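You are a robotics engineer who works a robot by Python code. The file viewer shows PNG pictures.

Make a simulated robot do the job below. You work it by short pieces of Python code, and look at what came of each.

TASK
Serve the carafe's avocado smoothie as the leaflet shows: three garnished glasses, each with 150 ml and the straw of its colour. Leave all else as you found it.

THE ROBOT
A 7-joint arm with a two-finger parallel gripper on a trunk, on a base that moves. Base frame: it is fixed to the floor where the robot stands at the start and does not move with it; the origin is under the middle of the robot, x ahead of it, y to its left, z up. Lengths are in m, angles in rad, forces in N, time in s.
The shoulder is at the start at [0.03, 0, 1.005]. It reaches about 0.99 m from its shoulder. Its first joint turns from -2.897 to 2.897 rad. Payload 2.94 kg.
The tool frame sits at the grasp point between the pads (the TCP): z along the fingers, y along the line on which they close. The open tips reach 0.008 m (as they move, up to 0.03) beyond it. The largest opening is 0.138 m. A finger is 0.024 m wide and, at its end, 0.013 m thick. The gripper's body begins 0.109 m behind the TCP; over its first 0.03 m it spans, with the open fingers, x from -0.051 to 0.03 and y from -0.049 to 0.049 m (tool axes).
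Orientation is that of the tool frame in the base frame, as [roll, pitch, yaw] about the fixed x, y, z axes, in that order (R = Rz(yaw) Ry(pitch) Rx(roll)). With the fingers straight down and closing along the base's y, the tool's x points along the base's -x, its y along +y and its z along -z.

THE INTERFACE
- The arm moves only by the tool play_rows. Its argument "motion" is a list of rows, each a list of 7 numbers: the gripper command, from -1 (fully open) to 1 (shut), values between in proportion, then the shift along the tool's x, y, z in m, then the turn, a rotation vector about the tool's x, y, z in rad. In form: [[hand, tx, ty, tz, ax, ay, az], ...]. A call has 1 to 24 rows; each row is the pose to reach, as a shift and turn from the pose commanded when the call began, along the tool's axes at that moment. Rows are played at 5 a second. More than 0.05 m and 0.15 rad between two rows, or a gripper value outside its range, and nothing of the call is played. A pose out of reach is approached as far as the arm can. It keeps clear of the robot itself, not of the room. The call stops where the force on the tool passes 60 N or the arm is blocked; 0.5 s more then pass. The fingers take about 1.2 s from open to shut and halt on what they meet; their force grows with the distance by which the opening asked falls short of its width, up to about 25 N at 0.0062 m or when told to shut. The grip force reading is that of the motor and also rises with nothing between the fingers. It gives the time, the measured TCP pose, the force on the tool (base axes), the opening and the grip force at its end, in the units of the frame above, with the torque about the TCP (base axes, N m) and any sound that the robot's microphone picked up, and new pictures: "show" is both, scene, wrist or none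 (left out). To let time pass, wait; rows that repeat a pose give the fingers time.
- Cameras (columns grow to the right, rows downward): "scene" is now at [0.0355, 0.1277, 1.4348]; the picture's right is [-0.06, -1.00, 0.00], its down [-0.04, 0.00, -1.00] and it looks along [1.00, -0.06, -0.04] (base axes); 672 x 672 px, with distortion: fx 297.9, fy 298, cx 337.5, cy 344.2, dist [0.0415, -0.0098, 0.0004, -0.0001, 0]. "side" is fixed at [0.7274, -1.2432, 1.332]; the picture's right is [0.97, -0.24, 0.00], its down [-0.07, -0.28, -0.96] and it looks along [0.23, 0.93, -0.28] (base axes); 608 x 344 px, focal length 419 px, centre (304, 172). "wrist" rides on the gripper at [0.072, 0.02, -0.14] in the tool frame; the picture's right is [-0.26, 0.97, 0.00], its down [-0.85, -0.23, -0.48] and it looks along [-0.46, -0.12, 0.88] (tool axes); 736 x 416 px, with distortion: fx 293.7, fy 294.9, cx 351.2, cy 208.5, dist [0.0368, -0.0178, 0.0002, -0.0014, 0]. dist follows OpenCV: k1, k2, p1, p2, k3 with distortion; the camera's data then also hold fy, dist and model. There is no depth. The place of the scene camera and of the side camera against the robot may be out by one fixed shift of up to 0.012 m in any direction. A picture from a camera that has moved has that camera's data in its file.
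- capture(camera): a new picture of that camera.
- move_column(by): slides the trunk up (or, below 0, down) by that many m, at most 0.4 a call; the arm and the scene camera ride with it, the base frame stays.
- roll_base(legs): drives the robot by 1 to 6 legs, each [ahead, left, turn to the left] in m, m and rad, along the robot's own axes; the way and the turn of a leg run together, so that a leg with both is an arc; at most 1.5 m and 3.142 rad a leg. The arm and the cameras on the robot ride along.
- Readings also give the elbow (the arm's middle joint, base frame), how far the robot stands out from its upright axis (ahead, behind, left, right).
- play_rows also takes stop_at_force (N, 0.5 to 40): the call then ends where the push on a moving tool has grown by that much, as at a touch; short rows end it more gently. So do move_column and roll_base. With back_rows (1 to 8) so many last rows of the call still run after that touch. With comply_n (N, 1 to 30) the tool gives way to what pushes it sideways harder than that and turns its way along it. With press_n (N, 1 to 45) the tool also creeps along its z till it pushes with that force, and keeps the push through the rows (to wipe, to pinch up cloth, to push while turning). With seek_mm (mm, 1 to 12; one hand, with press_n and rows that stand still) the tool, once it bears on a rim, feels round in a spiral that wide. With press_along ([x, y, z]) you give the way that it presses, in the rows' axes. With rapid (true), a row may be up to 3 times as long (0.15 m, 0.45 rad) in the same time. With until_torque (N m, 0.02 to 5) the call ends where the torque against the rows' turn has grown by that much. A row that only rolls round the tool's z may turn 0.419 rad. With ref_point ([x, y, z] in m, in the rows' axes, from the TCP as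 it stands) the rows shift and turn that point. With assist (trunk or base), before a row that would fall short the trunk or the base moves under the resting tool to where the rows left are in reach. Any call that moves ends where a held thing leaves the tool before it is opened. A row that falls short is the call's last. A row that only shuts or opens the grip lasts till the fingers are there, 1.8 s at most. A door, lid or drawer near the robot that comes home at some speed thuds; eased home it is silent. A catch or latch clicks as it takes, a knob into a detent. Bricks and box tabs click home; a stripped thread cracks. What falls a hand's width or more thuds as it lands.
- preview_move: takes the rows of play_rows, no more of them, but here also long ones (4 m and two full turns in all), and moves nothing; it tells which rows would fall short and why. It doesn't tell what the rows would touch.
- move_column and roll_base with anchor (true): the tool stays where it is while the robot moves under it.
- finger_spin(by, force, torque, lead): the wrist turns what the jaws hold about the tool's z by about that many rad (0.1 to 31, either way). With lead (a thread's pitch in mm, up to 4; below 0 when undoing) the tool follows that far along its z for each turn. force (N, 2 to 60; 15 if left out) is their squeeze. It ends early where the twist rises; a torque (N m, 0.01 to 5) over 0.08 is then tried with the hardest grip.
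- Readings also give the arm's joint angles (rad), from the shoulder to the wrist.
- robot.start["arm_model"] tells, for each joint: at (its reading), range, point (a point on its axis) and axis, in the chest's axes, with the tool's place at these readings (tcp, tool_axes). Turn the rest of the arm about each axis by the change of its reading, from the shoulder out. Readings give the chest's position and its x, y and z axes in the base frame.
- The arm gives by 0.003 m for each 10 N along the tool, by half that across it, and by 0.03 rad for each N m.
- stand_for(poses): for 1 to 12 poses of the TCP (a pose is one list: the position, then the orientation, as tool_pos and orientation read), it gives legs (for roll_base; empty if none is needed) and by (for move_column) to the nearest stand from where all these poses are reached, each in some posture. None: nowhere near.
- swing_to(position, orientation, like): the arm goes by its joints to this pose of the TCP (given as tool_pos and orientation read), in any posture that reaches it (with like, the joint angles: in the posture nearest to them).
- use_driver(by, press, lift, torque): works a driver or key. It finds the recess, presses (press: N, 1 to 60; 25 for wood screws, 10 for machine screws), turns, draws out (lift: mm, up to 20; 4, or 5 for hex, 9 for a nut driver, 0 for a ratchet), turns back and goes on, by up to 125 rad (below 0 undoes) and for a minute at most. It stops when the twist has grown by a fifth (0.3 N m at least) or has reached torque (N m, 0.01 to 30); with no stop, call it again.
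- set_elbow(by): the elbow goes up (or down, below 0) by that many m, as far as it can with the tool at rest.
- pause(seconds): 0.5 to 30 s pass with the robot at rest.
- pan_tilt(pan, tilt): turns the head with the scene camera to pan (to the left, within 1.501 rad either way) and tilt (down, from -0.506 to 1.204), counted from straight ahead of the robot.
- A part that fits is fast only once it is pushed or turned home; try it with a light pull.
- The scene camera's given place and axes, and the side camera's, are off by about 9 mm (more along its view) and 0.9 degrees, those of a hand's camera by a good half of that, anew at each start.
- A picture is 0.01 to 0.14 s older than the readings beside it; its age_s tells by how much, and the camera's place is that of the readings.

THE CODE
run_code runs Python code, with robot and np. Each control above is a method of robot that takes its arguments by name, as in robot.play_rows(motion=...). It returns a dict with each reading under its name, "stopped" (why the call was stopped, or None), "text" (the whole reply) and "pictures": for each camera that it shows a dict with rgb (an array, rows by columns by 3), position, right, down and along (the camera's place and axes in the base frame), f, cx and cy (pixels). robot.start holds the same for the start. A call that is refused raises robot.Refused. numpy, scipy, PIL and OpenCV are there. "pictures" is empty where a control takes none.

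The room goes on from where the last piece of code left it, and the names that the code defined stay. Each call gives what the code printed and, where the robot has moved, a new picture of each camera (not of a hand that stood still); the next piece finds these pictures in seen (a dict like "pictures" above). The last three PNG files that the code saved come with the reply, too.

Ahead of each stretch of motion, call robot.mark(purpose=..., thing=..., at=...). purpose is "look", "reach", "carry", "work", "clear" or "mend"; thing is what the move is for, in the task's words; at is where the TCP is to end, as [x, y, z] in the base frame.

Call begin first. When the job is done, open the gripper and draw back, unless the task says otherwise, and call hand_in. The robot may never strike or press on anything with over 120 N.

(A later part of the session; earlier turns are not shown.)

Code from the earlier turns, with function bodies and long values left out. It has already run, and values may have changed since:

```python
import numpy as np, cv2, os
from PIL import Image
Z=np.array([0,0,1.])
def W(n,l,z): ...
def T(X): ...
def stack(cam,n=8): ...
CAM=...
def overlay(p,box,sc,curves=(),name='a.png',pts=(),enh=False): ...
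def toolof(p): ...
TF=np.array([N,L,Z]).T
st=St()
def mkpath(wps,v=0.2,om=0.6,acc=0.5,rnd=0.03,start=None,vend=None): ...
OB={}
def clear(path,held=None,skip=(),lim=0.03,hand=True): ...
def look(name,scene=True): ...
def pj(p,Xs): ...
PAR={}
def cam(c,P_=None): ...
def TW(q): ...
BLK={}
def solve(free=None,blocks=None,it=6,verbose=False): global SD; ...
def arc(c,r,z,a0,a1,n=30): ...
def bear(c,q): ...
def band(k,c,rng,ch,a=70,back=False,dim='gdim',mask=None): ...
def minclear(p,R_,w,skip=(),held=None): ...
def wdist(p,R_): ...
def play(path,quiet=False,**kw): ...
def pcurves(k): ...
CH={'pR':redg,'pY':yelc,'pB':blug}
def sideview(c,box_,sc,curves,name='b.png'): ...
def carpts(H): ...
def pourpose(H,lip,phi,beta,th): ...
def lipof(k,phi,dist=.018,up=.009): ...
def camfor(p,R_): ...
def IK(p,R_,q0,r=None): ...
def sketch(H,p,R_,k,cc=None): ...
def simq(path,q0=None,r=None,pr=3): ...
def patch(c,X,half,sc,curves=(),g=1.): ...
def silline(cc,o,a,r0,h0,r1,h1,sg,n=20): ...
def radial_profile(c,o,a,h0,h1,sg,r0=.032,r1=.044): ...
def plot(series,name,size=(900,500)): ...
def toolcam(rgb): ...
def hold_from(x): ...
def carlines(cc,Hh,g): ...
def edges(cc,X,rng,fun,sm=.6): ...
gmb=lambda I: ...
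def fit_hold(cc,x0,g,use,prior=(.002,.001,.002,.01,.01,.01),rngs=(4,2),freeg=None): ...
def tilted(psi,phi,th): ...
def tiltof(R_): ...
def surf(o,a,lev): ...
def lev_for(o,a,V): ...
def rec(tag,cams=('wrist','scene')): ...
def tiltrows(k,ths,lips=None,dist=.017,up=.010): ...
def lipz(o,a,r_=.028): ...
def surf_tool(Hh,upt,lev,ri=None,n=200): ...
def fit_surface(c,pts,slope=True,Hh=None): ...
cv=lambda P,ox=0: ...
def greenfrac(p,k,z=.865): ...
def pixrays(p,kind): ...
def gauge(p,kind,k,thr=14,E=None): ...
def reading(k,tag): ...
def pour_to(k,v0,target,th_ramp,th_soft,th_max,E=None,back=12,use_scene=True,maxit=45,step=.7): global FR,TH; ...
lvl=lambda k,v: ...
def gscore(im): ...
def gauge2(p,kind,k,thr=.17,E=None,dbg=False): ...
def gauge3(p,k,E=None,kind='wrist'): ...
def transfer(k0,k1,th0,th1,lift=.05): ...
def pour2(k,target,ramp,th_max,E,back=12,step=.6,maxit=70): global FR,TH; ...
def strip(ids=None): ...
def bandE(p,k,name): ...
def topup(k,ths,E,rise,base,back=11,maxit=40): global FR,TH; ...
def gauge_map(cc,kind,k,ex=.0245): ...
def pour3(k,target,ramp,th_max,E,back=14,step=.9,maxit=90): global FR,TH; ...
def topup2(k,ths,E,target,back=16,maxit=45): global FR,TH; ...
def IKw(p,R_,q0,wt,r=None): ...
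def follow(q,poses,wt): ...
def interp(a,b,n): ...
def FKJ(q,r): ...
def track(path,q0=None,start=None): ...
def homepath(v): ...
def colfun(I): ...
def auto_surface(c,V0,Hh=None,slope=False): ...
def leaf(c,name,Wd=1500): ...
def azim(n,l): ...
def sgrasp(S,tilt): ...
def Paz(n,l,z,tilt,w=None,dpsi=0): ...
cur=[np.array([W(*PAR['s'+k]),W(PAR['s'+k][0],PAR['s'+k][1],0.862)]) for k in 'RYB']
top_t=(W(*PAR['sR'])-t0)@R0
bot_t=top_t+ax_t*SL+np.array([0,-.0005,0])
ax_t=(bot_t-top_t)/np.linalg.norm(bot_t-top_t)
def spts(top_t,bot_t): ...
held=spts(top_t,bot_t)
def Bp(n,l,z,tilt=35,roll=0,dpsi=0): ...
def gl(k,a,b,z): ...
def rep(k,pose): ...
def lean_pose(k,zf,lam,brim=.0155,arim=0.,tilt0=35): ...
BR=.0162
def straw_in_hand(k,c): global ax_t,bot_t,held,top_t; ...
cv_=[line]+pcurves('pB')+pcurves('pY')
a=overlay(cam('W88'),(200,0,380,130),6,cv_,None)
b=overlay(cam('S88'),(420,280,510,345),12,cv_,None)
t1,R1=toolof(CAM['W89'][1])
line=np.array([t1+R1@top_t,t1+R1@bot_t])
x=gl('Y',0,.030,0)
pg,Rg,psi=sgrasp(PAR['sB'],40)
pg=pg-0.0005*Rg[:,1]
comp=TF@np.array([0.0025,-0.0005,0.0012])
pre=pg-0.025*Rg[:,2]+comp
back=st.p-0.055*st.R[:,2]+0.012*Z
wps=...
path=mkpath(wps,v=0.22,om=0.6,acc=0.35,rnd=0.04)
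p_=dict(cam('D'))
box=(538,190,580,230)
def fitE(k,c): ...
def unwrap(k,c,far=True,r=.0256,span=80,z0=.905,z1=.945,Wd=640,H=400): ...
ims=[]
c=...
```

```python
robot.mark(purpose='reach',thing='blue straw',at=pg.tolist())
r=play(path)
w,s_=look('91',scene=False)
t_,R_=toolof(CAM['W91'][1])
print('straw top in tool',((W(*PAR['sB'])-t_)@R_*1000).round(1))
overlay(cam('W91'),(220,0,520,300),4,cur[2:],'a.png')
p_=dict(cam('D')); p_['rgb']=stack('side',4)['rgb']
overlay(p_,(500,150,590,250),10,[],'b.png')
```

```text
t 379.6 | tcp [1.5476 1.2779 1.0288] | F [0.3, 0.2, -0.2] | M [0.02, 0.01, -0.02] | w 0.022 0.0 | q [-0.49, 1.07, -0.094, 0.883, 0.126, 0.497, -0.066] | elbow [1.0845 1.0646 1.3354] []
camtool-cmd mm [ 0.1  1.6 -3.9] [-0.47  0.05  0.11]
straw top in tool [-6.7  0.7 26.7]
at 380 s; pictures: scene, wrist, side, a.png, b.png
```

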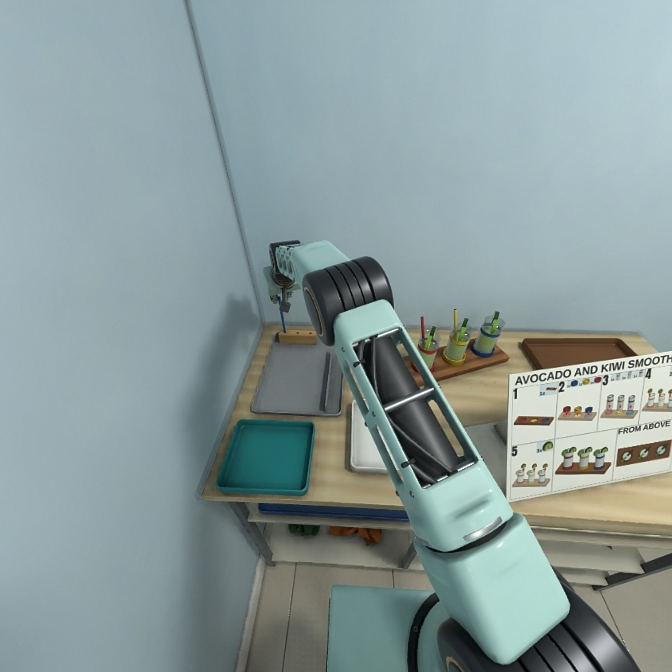

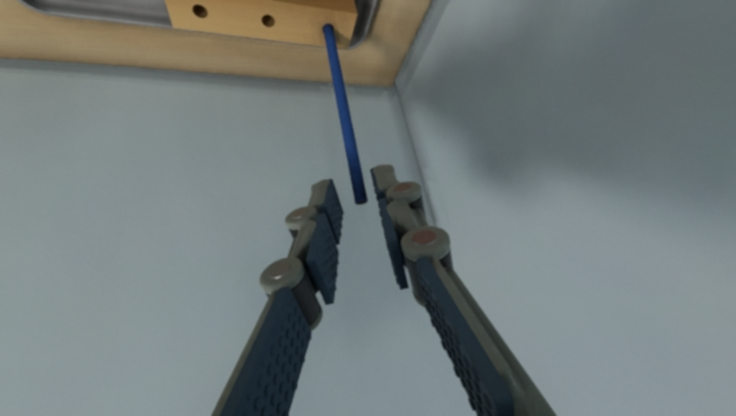

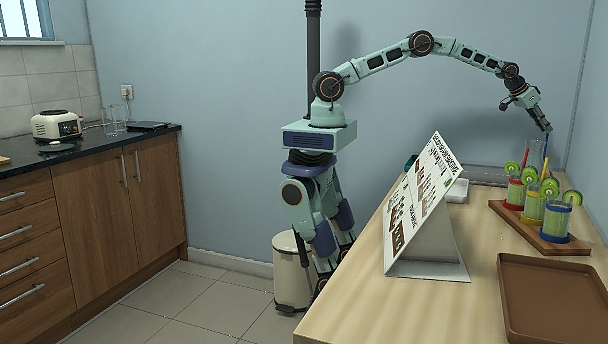

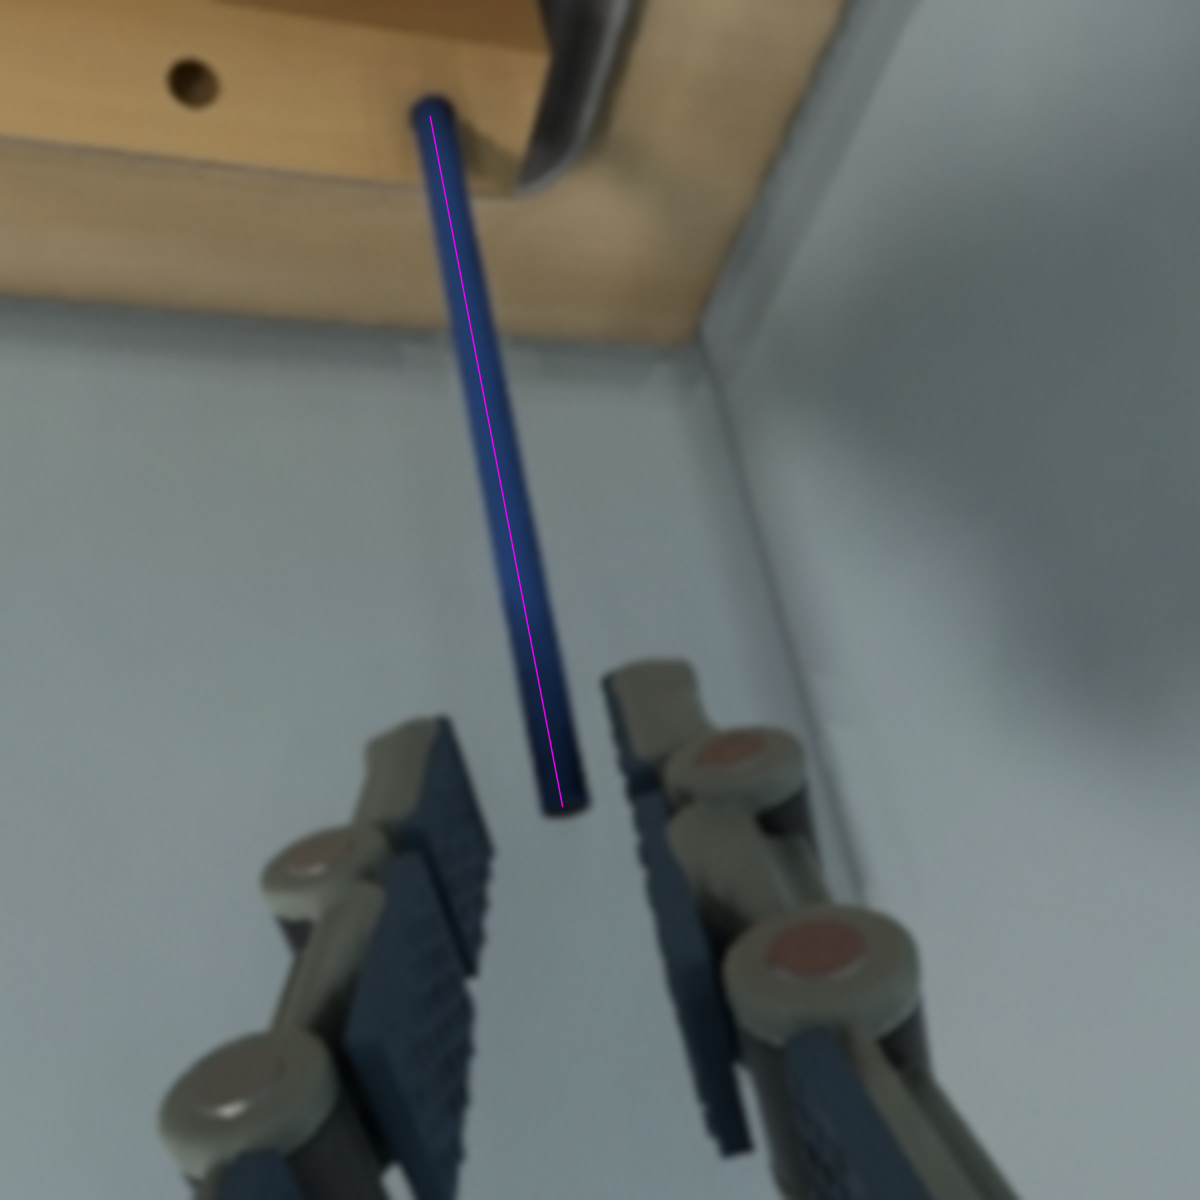

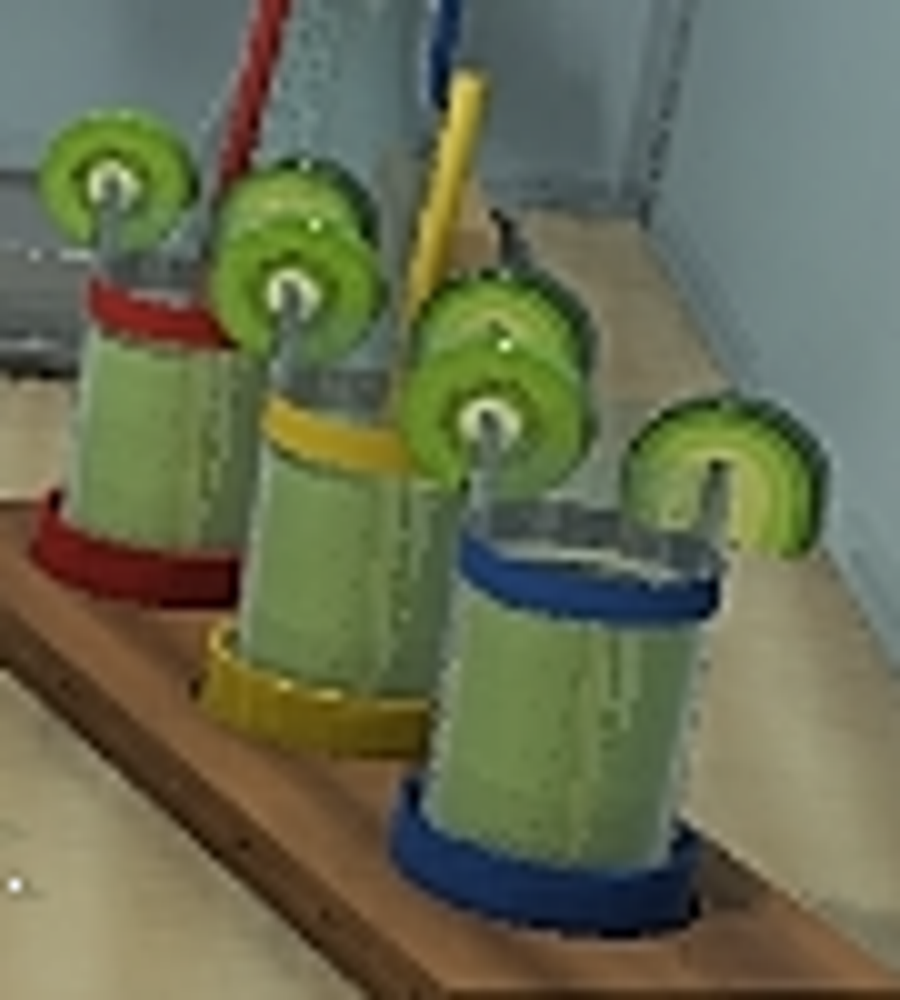

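```python
pg3=st.p+Rg@np.array([0.0005,0.0007,0.0215])
robot.mark(purpose='reach',thing='blue straw',at=pg3.tolist())
path=mkpath([(pg3,Rg,0.016)],v=0.04,acc=0.12)+[(pg3,Rg,0.009),(pg3,Rg,0.0035),(pg3,Rg,0.0035),(pg3,Rg,0.0035)]
r=play(path)
w,s_=look('92',scene=False)
t0,R0=toolof(CAM['W92'][1])
print('straw top in tool',((W(*PAR['sB'])-t0)@R0*1000).round(1))
overlay(cam('W92'),(220,0,520,300),4,cur[2:],'a.png')
straw_in_hand('B','W92'); OB.pop('sB',None)
tl=np.degrees(np.arctan2(ax_t[0],ax_t[2])); print(tl)
lift=[(st.p+h*Z,Rg,0.0035) for h in(0.003,0.010,0.020,0.032,0.045,0.056)]
b0=T(lift[-1][0]+Rg@bot_t); print(b0)
wps=[Bp(b0[0]-.015,b0[1]-.015,0.93,tl),Bp(1.51,1.16,1.045,tl),Bp(1.495,0.98,1.075,tl),Bp(1.51,0.76,1.075,tl),Bp(*gl('B',0,.02,1.05),tl),lean_pose('B',1.0,0,.0158,tilt0=tl)]
path=lift+mkpath(wps,v=0.24,om=0.5,acc=0.45,rnd=0.05,start=lift[-1])
clear(path[6:],held,lim=0.05); print(track(path).round(2)[::3]); print([wdist(p,R_) for p,R_,_ in path])
```

```text
t 382.5 | tcp [1.5594 1.2823 1.0117] | F [0.4, 0.5, 0.3] | M [0.02, 0.0, 0.02] | w 0.0079 21.5 | q [-0.485, 1.148, -0.093, 0.777, 0.127, 0.524, -0.059] | elbow [1.0935 1.0672 1.306 ] ['mean force: [0.03, 0.01, -0.13]']
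camtool-cmd mm [-0.3  1.5 -4.1] [-0.16  0.2   0.07]
straw top in tool [-7.6 -0.2  5.3]
[-0.00764318 -0.0006      0.00525811] [0.63945941 0.00389261 0.76881501]
39.75188163247577
[1.569  1.2861 0.8871]
clear: {'kB': (np.float64(17.2), 18.0, [0.108, 0.0, 0.144]), 'aB': (np.float64(19.8), 18.0, [0.108, 0.0, 0.144]), 'gBp': (np.float64(33.8), 18.0, [0.108, 0.0, 0.144]), 'blk': (np.float64(34.9), 0.0, [0.108, 0.0, 0.144]), 'sYp': (np.float64(41.1), 13.7, [0.108, 0.0, 0.144]), 'carN': (np.float64(47.3), 7.3, [0.108, 0.0, 0.144])} rows 19
[[-0.48  1.13 -0.09  0.8   0.13  0.52 -0.06]
 [-0.48  1.1  -0.09  0.78  0.13  0.57 -0.06]
 [-0.48  1.04 -0.1   0.79  0.12  0.62 -0.06]
 [-0.45  0.74 -0.12  1.08  0.12  0.64 -0.06]
 [-0.36  0.51 -0.17  1.28  0.13  0.66 -0.08]
 [-0.22  0.42 -0.23  1.38  0.16  0.67 -0.11]
 [-0.05  0.46 -0.28  1.31  0.22  0.69 -0.14]
 [ 0.14  0.64 -0.31  1.08  0.29  0.76 -0.16]
 [ 0.2   0.74 -0.3   1.08  0.32  0.66 -0.18]]
[0.684, 0.684, 0.685, 0.686, 0.687, 0.688, 0.685, 0.676, 0.661, 0.647, 0.636, 0.625, 0.613, 0.604, 0.597, 0.595, 0.596, 0.601, 0.608, 0.617, 0.631, 0.647, 0.656, 0.651, 0.647]
at 383 s; pictures: scene, wrist, side, a.png
```

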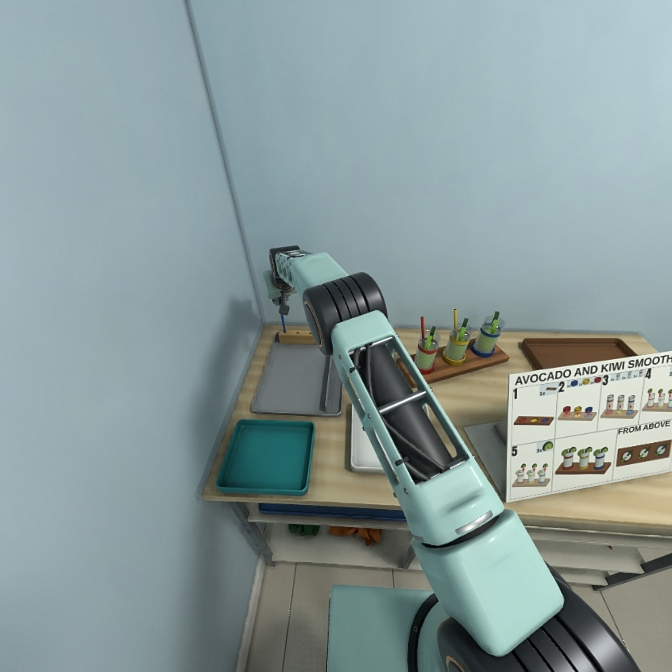

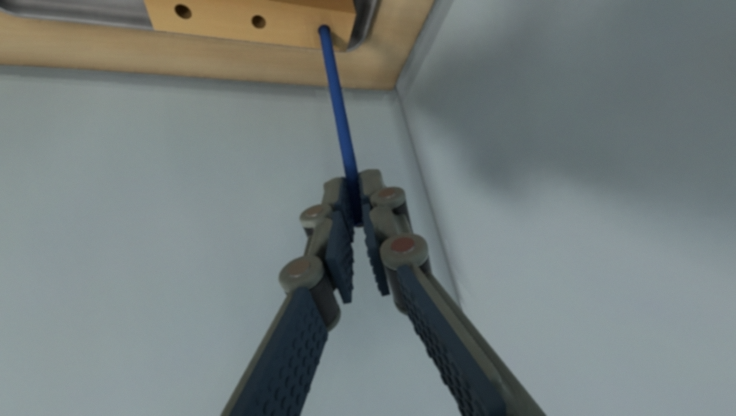

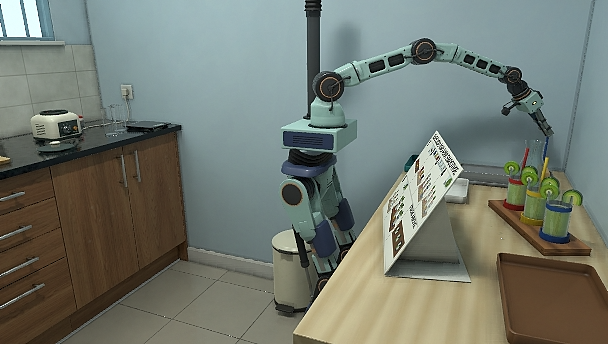

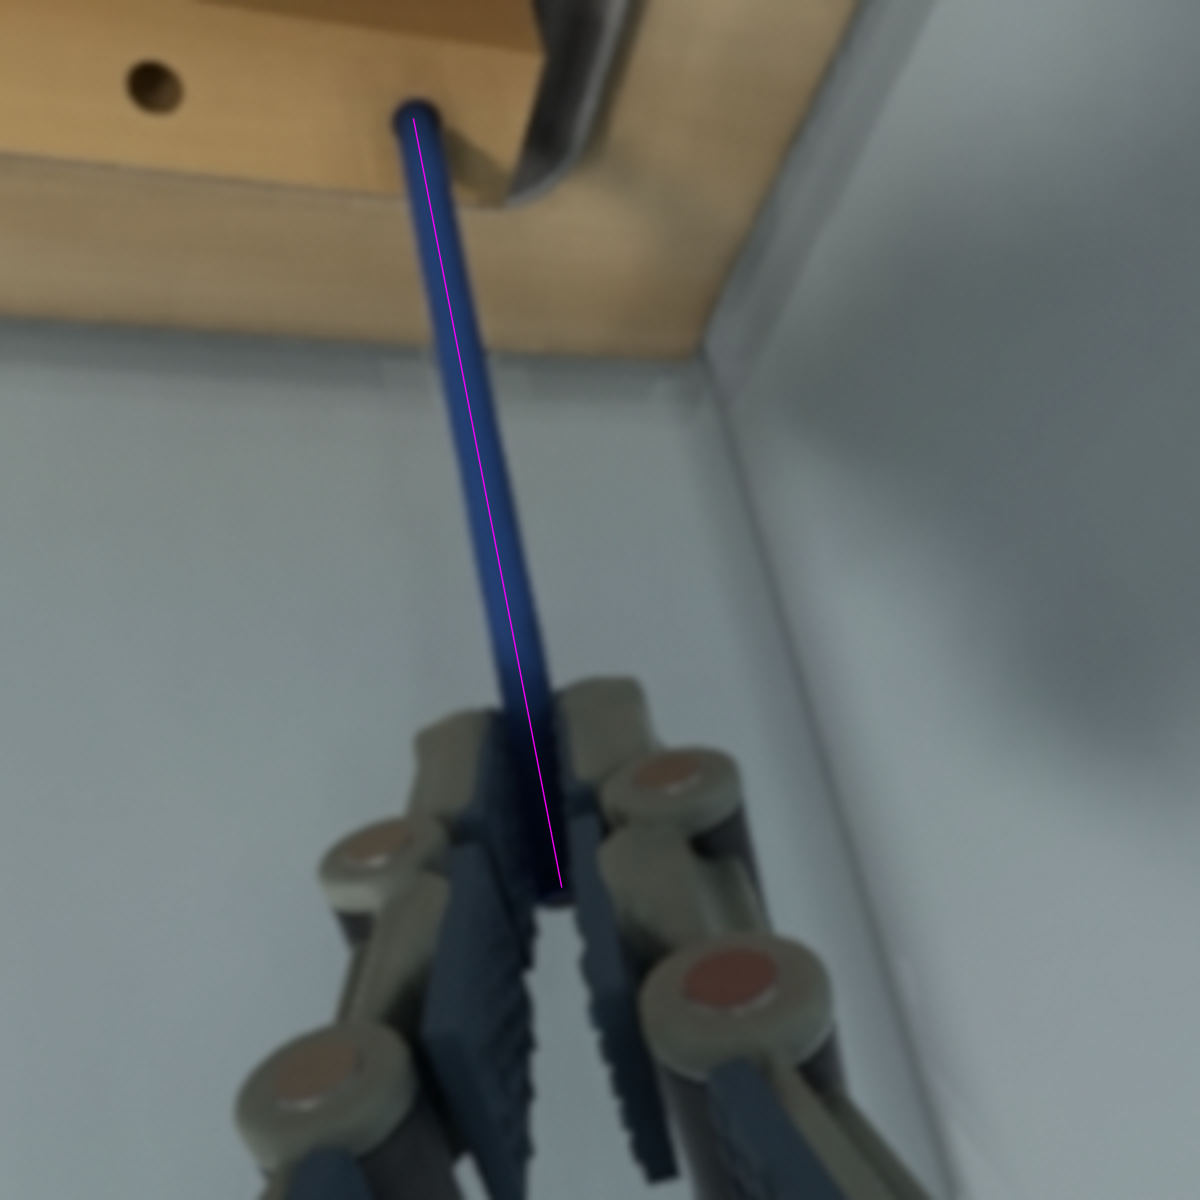

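```python
path=lift+mkpath(wps,v=0.265,om=0.55,acc=0.45,rnd=0.05,start=lift[-1]); print(len(path))
robot.mark(purpose='carry',thing='blue straw',at=lean_pose('B',0.845,11.5,BR,tilt0=tl)[0].tolist())
r=play(path)
w,s_=look('93')
t1,R1=toolof(CAM['W93'][1])
line=np.array([t1+R1@top_t,t1+R1@bot_t]); rep('B',(t1,R1,0))
cv_=[line]+pcurves('pB')
a=overlay(cam('W93'),(230,0,410,130),6,cv_,None)
b=overlay(cam('S93'),(445,275,535,340),12,cv_,None)
Image.fromarray(np.vstack([a,b])).save('a.png')
sideview('D',(500,100,600,250),7,cv_,'b.png')
```

```text
24
Traceback (most recent call last):
  File "code187", line 4, in <module>
    r=play(path)
  File "code33", line 4, in play
    ch=path[i:i+24]; r=robot.play_rows(motion=torows(ch),**kw); st.r=r
                       ~~~~~~~~~~~~~~~^^^^^^^^^^^^^^^^^^^^^^^^
Refused: row 10 steps farther than a row can; nothing moved
at 383 s; pictures: scene, wrist, side
```

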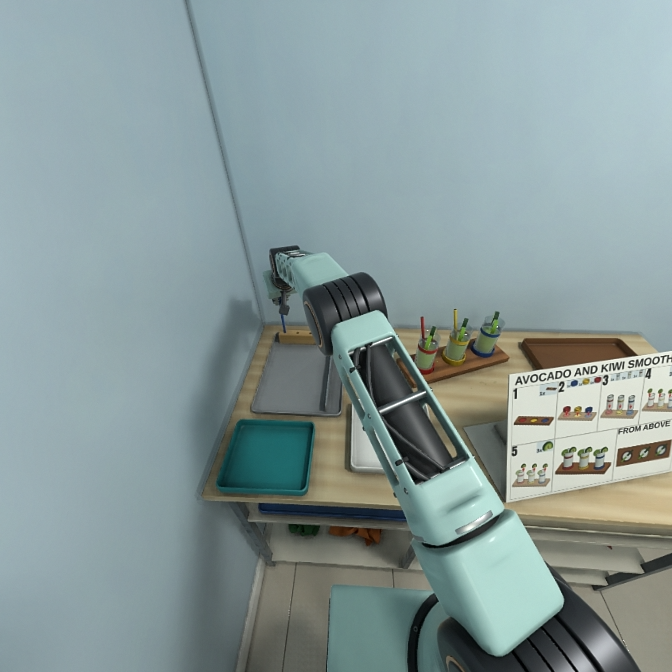

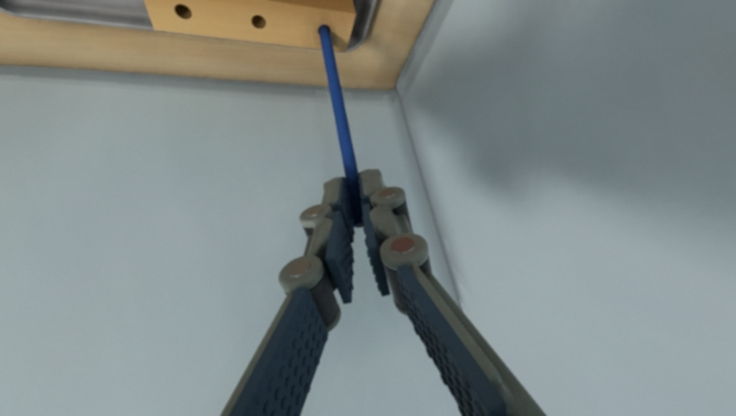

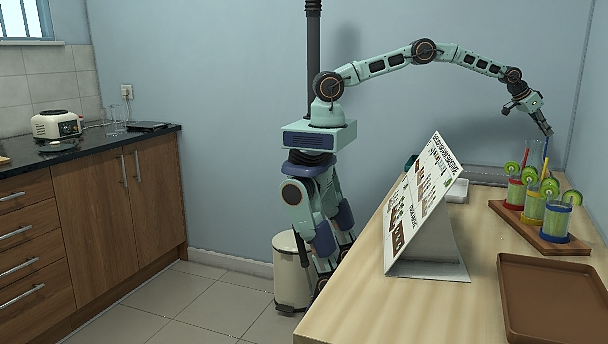

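```python
lift=[(st.p+h*Z,Rg,0.0035) for h in(0.004,0.013,0.025,0.039,0.056)]
path=lift+mkpath(wps,v=0.24,om=0.5,acc=0.45,rnd=0.05,start=lift[-1])
print(len(path),max(np.linalg.norm(path[i+1][0]-path[i][0]) for i in range(len(path)-1)))
robot.mark(purpose='carry',thing='blue straw',at=lean_pose('B',0.845,11.5,BR,tilt0=tl)[0].tolist())
r=play(path)
w,s_=look('93')
t1,R1=toolof(CAM['W93'][1])
line=np.array([t1+R1@top_t,t1+R1@bot_t]); rep('B',(t1,R1,0))
cv_=[line]+pcurves('pB')
a=overlay(cam('W93'),(230,0,410,130),6,cv_,None)
b=overlay(cam('S93'),(445,275,535,340),12,cv_,None)
Image.fromarray(np.vstack([a,b])).save('a.png')
sideview('D',(500,100,600,250),7,cv_,'b.png')
```

```text
24 0.046721436490730905
t 387.8 | tcp [1.5303 0.6373 1.1839] | F [-1.1, 0.2, -0.6] | M [-0.02, 0.03, -0.03] | w 0.0079 20.9 | q [0.19, 0.738, -0.307, 1.08, 0.312, 0.661, -0.178] | elbow [1.0508 0.8476 1.4365] []
camtool-cmd mm [1.4 2.1 0.1] [-0.46  0.17  0.13]
[(1.0, 0.5, 16.7), (0.942, 0.5, 16.2), (0.966, 0.5, 16.4), (0.986, 0.5, 16.6), (1.185, 0.5, 18.3)] lean 0.5
at 388 s; pictures: scene, wrist, side, a.png, b.png
```

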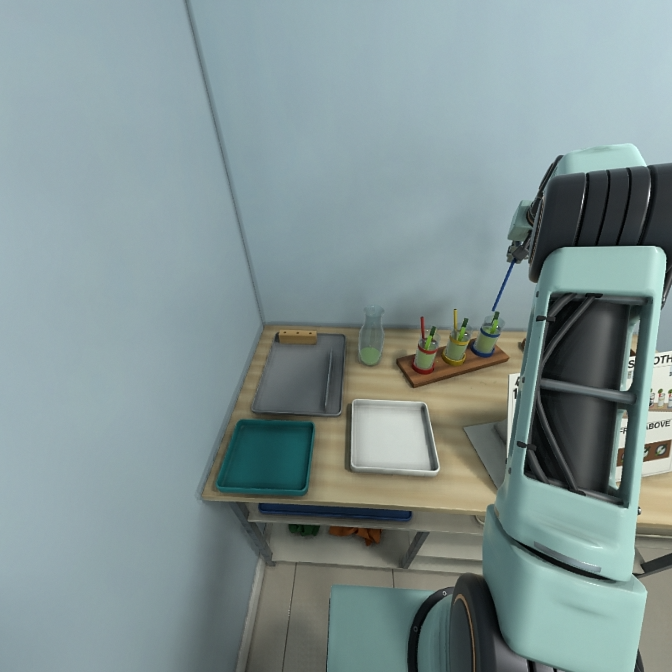

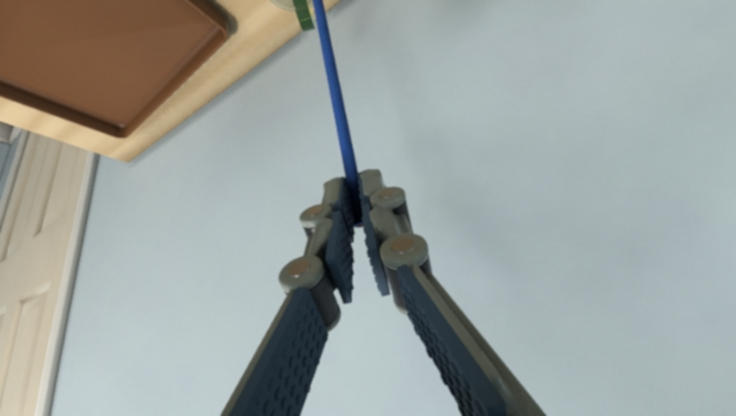

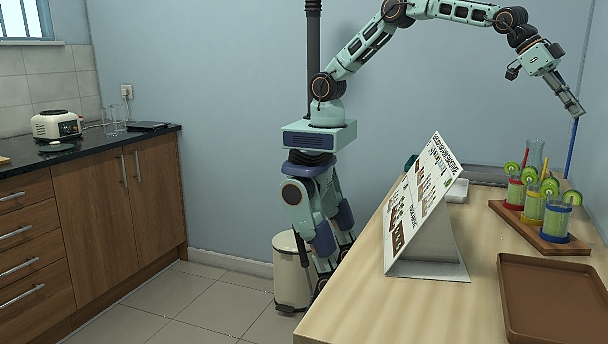

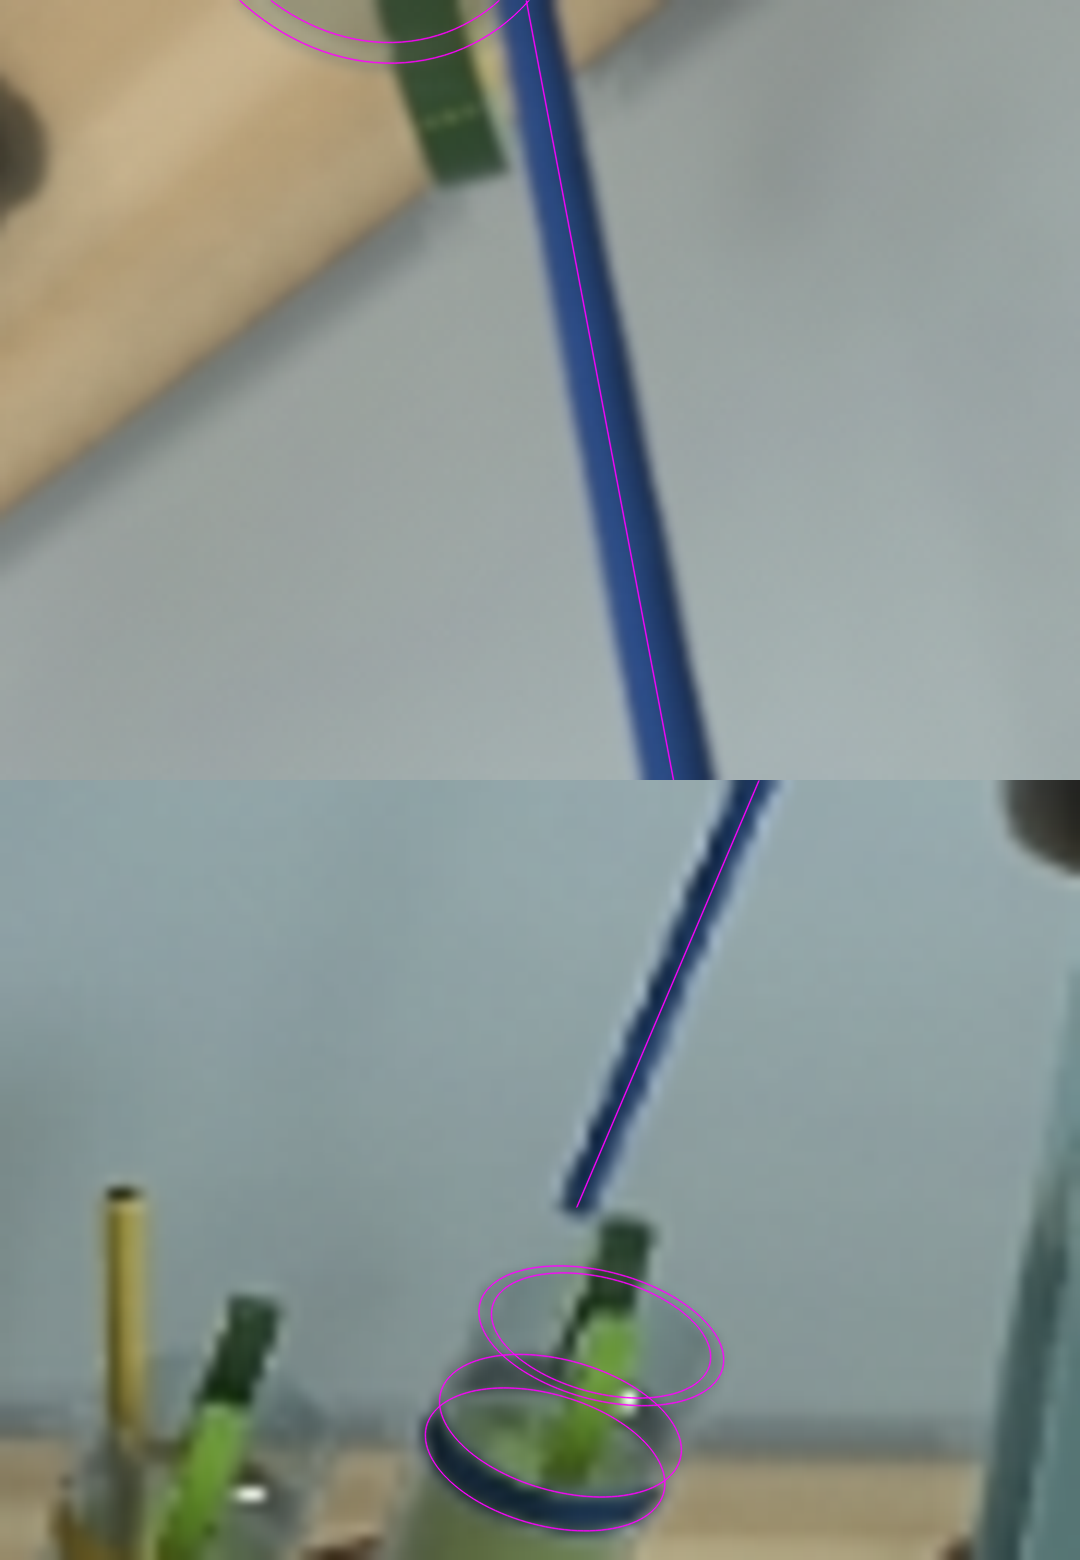

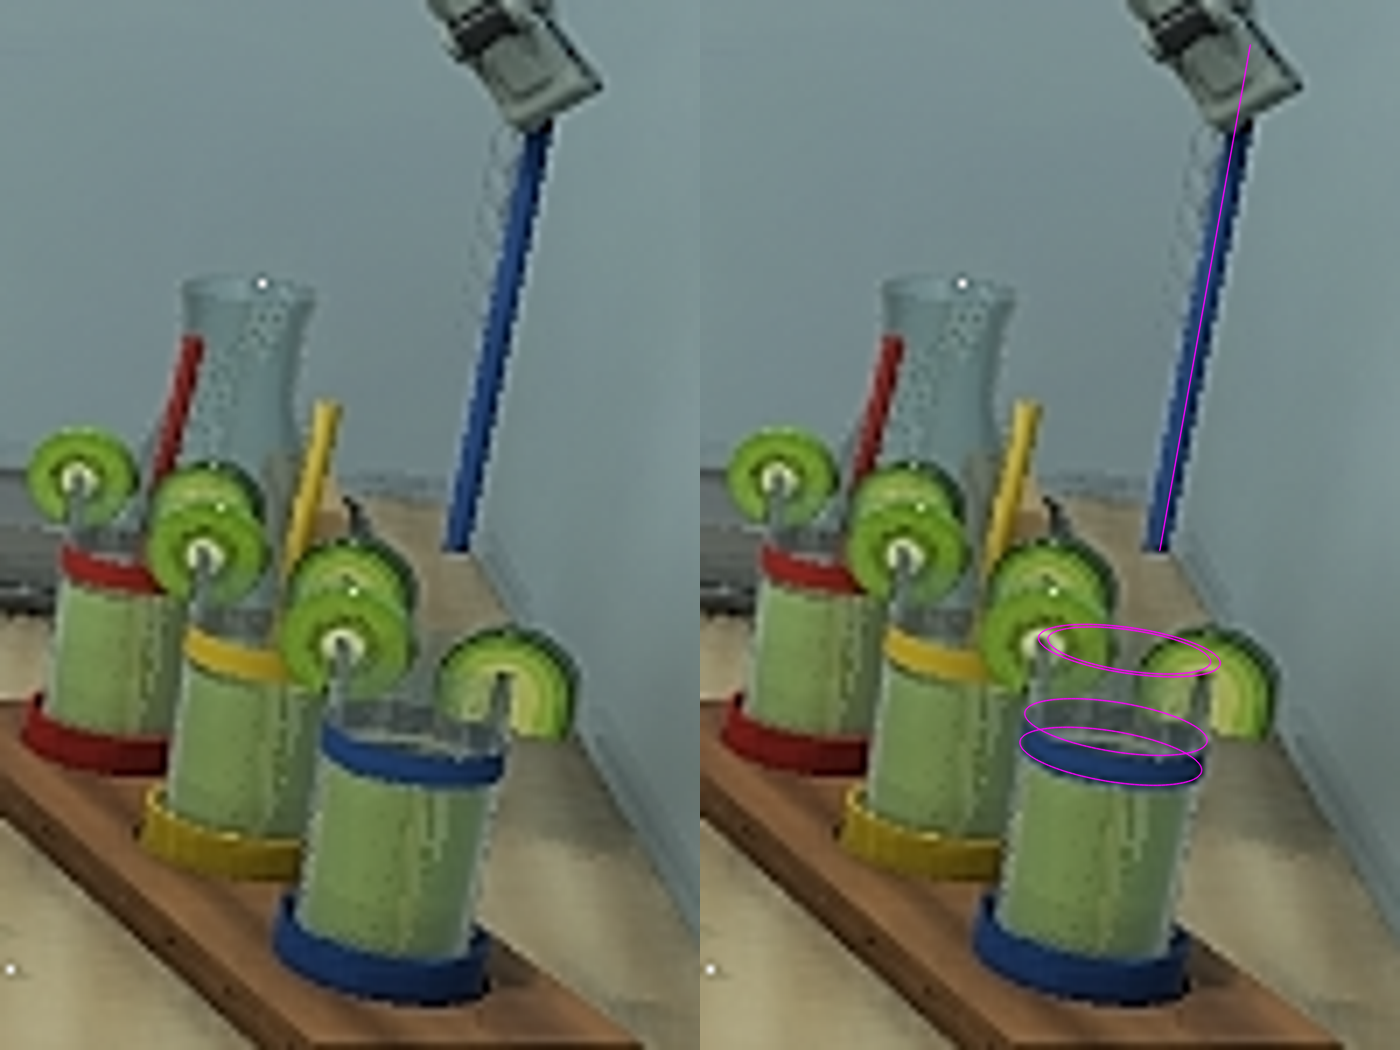

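```python
wps=[lean_pose('B',z,lam,BR,tilt0=tl) for z,lam in[(0.96,0),(0.92,4),(0.88,8.5),(0.851,11.2)]]
path=mkpath(wps,v=0.09,om=0.4,acc=0.2,rnd=0.02)
clear(path,held,lim=0.06,skip=('gBp','cBp','board')); print(track(path).round(2)[::3])
mc=min(minclear(p,R_,0.04)[0] for p,R_,_ in path); print(mc)
assert mc>15
robot.mark(purpose='carry',thing='blue straw',at=lean_pose('B',0.844,11.7,BR,tilt0=tl)[0].tolist())
r=play(path)
if not r['stopped']:
    r=play([lean_pose('B',z,11+(0.856-z)*60,BR+(0.856-z)*.1,tilt0=tl) for z in (0.849,0.8475,0.846,0.8445,0.843,0.8415,0.840,0.8385)],stop_at_force=1.5)
w,s_=look('94',scene=False)
t1,R1=toolof(CAM['W94'][1])
line=np.array([t1+R1@top_t,t1+R1@bot_t]); rep('B',(t1,R1,0)); print(T(line[1]))
overlay(cam('W94'),(220,0,480,250),5,[line]+list(pcurves('pB')),'a.png')
```

```text
clear: {'kB': (np.float64(3.8), 8.3, [0.056, -0.0, 0.081]), 'aB': (np.float64(3.8), 8.3, [0.056, -0.0, 0.081]), 'table': (np.float64(29.6), 9.0, [0.108, 0.0, 0.144]), 'aY': (np.float64(46.7), 9.0, [0.008, 0.011, 0.023])} rows 10
[[ 0.2   0.74 -0.3   1.1   0.32  0.64 -0.19]
 [ 0.21  0.78 -0.26  1.17  0.33  0.53 -0.25]
 [ 0.22  0.84 -0.21  1.21  0.3   0.44 -0.38]
 [ 0.25  0.89 -0.17  1.21  0.27  0.39 -0.48]]
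24.0
t 390.2 | tcp [1.5341 0.6463 1.0329] | F [-1.1, -1.3, -0.3] | M [-0.02, 0.0, 0.03] | w 0.0079 21.0 | q [0.223, 0.895, -0.201, 1.213, 0.302, 0.391, -0.499] | elbow [1.0844 0.835  1.3922] []
!! stopped in row 7: the force on the tool changed by as much as was asked; the commanded pose now lies on the row's line, as far along as the tool got
t 392.0 | tcp [1.5338 0.648  1.0246] | F [-0.1, 0.4, -0.8] | M [-0.02, -0.06, 0.0] | w 0.0079 20.5 | q [0.229, 0.906, -0.192, 1.211, 0.298, 0.387, -0.511] | elbow [1.0875 0.833  1.3871] []
camtool-cmd mm [0. 0. 0.] [-0.08  0.07 -0.33]
[(0.842, -0.8, -8.4), (0.942, -0.6, 13.0), (0.966, -0.6, 18.2), (0.986, -0.5, 22.5), (1.023, -0.4, 30.5)] lean 12.2
[1.5263 0.6085 0.8425]
at 392 s; pictures: scene, wrist, side, a.png
```

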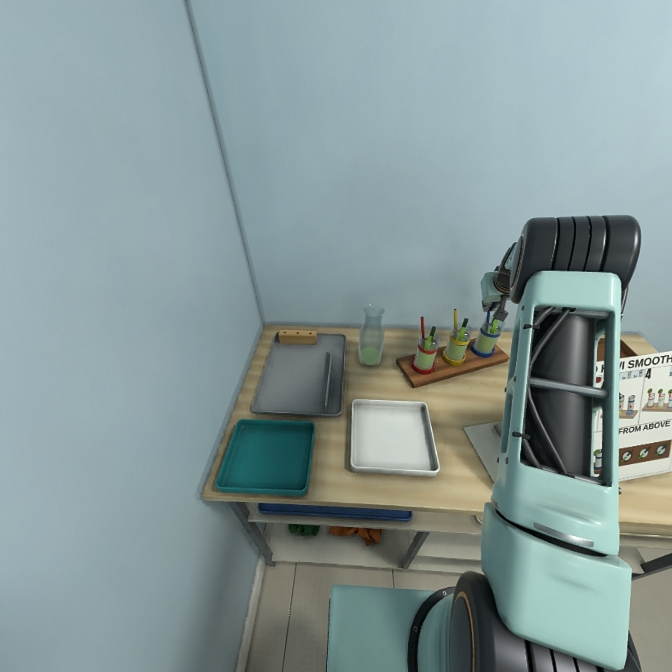

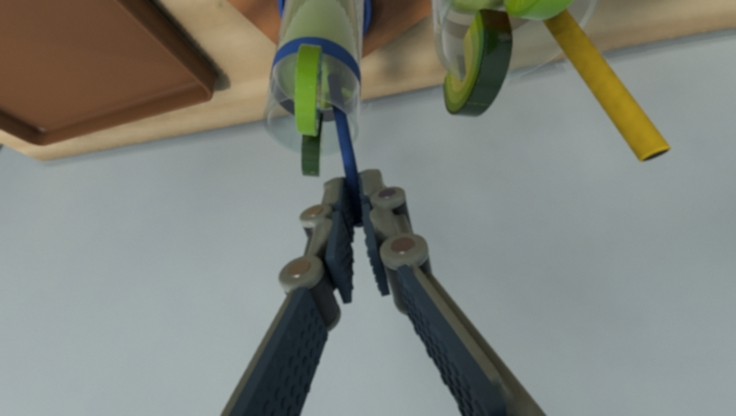

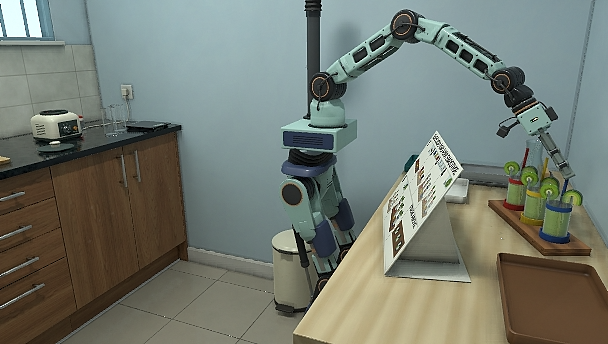

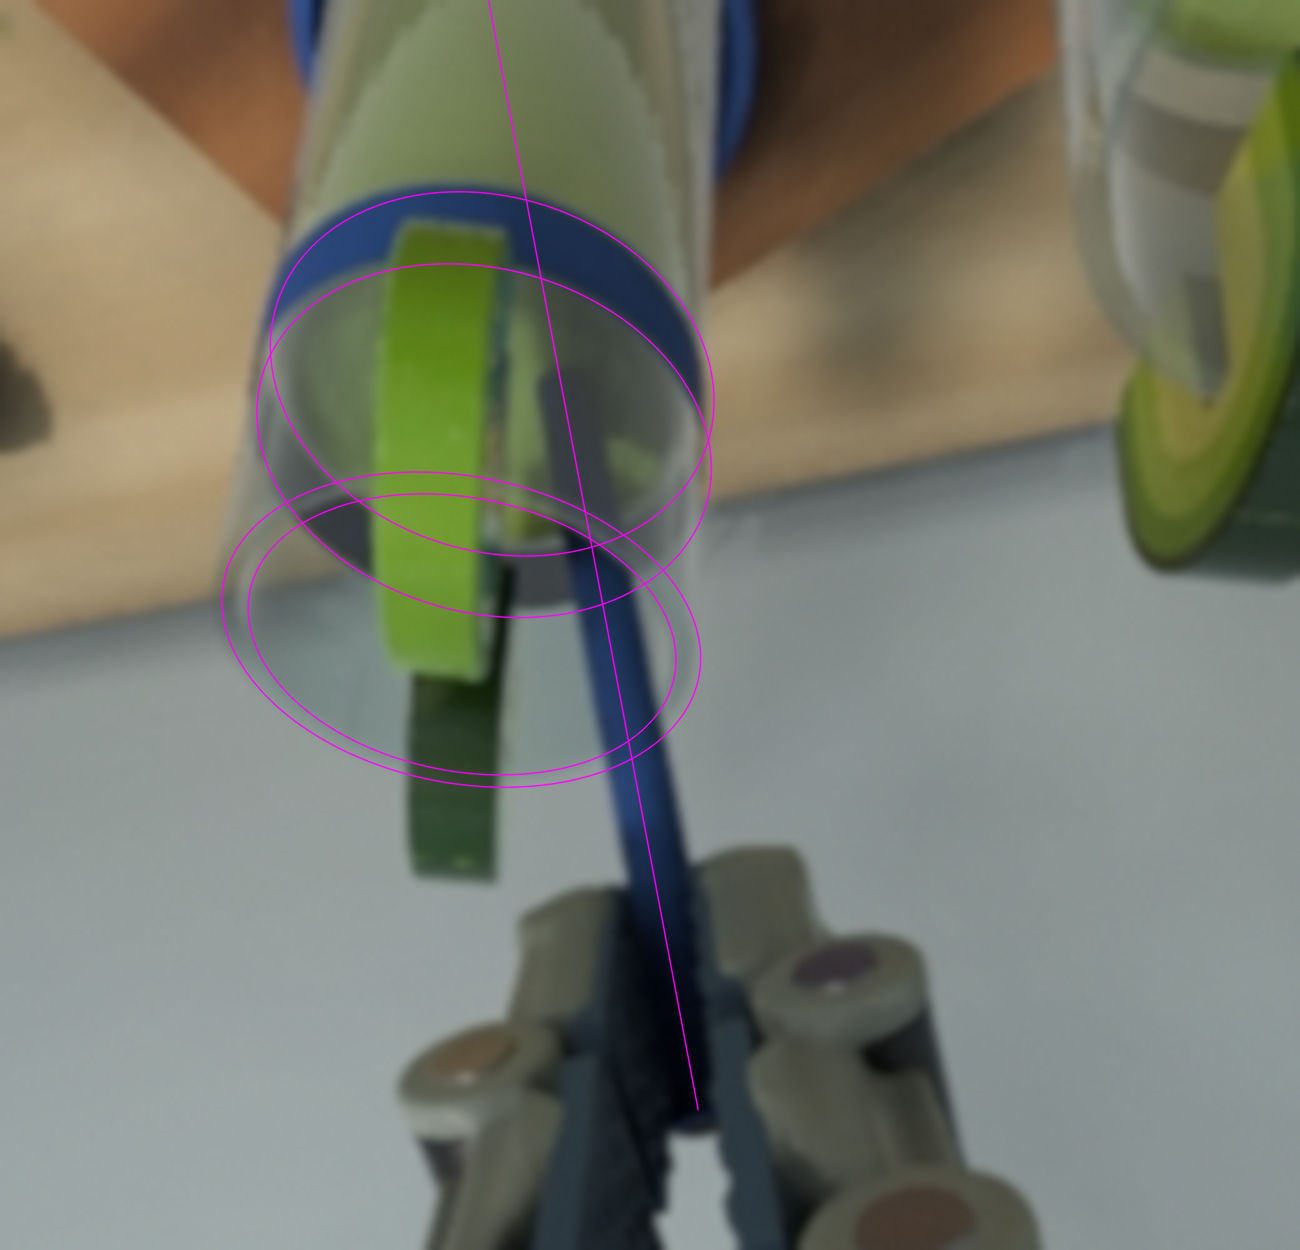

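```python
x=gl('B',0,.032,0); OB['sBp']=('c',x[0],x[1],.010,0.96,1.028)
rel=[(st.p,st.R,0.016),(st.p,st.R,0.03),(st.p-0.001*st.R[:,2],st.R,0.04),(st.p-0.003*st.R[:,2],st.R,0.042)]
back=st.p-0.06*st.R[:,2]+0.012*Z
end=Paz(1.36,0.745,1.13,33,0.138)
path=rel+mkpath([(back,st.R,0.05),end],v=0.16,om=0.5,acc=0.25,rnd=0.04,start=rel[-1])
clear(path[3:],lim=0.06); print(track(path).round(2)[::3])
assert min(minclear(p,R_,w_,skip=('sBp',))[0] for p,R_,w_ in path)>12
robot.mark(purpose='clear',thing='blue straw',at=end[0].tolist())
r=play(path)
r=robot.pause(seconds=3); st.r=r; print(r['text'])
w,s_=look('95')
Image.fromarray(cam('W95')['rgb']).resize((1840,1040),Image.BICUBIC).save('a.png')
overlay(cam('S95'),(240,280,540,440),6,[],'b.png')
p_=dict(cam('D')); p_['rgb']=stack('side',4)['rgb']
overlay(p_,(480,130,608,270),9,[],'c.png')
```

```text
clear: {'sBp': (np.float64(5.3), 0.0, [0.008, 0.025, 0.026]), 'aB': (np.float64(17.9), 0.0, [0.008, -0.025, 0.026]), 'kB': (np.float64(18.2), 0.0, [0.008, -0.025, 0.026]), 'aY': (np.float64(23.8), 0.0, [0.008, 0.03, 0.026]), 'gBp': (np.float64(31.8), 0.0, [0.008, 0.025, 0.026]), 'sYp': (np.float64(38.0), 4.3, [0.008, 0.042, 0.025]), 'gYp': (np.float64(45.3), 0.0, [0.008, 0.03, 0.026]), 'kY': (np.float64(54.3), 0.0, [0.006, 0.034, -0.007])} rows 11
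[[ 0.24  0.91 -0.18  1.21  0.3   0.38 -0.52]
 [ 0.24  0.9  -0.18  1.22  0.3   0.38 -0.53]
 [ 0.22  0.75 -0.2   1.36  0.29  0.4  -0.52]
 [ 0.13  0.52 -0.25  1.64  0.31  0.39 -0.41]
 [ 0.01  0.33 -0.34  1.86  0.28  0.4  -0.25]]
t 395.7 | tcp [1.3624 0.7459 1.1313] | F [-0.3, -0.3, 0.6] | M [0.0, 0.01, 0.0] | w 0.1376 0.1 | q [-0.009, 0.305, -0.339, 1.878, 0.265, 0.403, -0.216] | elbow [0.9309 0.8979 1.5285] []
clock: 398.7
tool_pos: [1.5396, -0.2057, 1.1311]
orientation: [3.139, 0.58, 2.229]
contact_force: [-0.1, 0.3, -0.1]
mean force: [0.07, -0.15, 0.06]
wrist_torque: [-0.01, -0.02, -0.02]
width: 0.1376
gripper_force: 0.1
joint angles: [-0.007, 0.307, -0.339, 1.876, 0.265, 0.405, -0.218]
elbow: [1.2816, 0.1745, 1.5282]
trunk travel left (down, up): [-0.413, 0.04]
robot x, y, heading: [1.1498, 0.2828, -0.629]
stands out: [0.638, 0.283, 0.283, 0.283]
chest position: [1.1508, 0.2806, 1.193]
chest axes: [[0.809, -0.5877, 0.0], [0.5877, 0.809, 0.0], [0.0, 0.0, 1.0]]
head pan, tilt: [0.049, 0.749]
camtool-cmd mm [ 2.9 -0.5  1. ] [-0.   -0.16 -0.06]
at 399 s; pictures: scene, wrist, side, a.png, b.png, c.png
```

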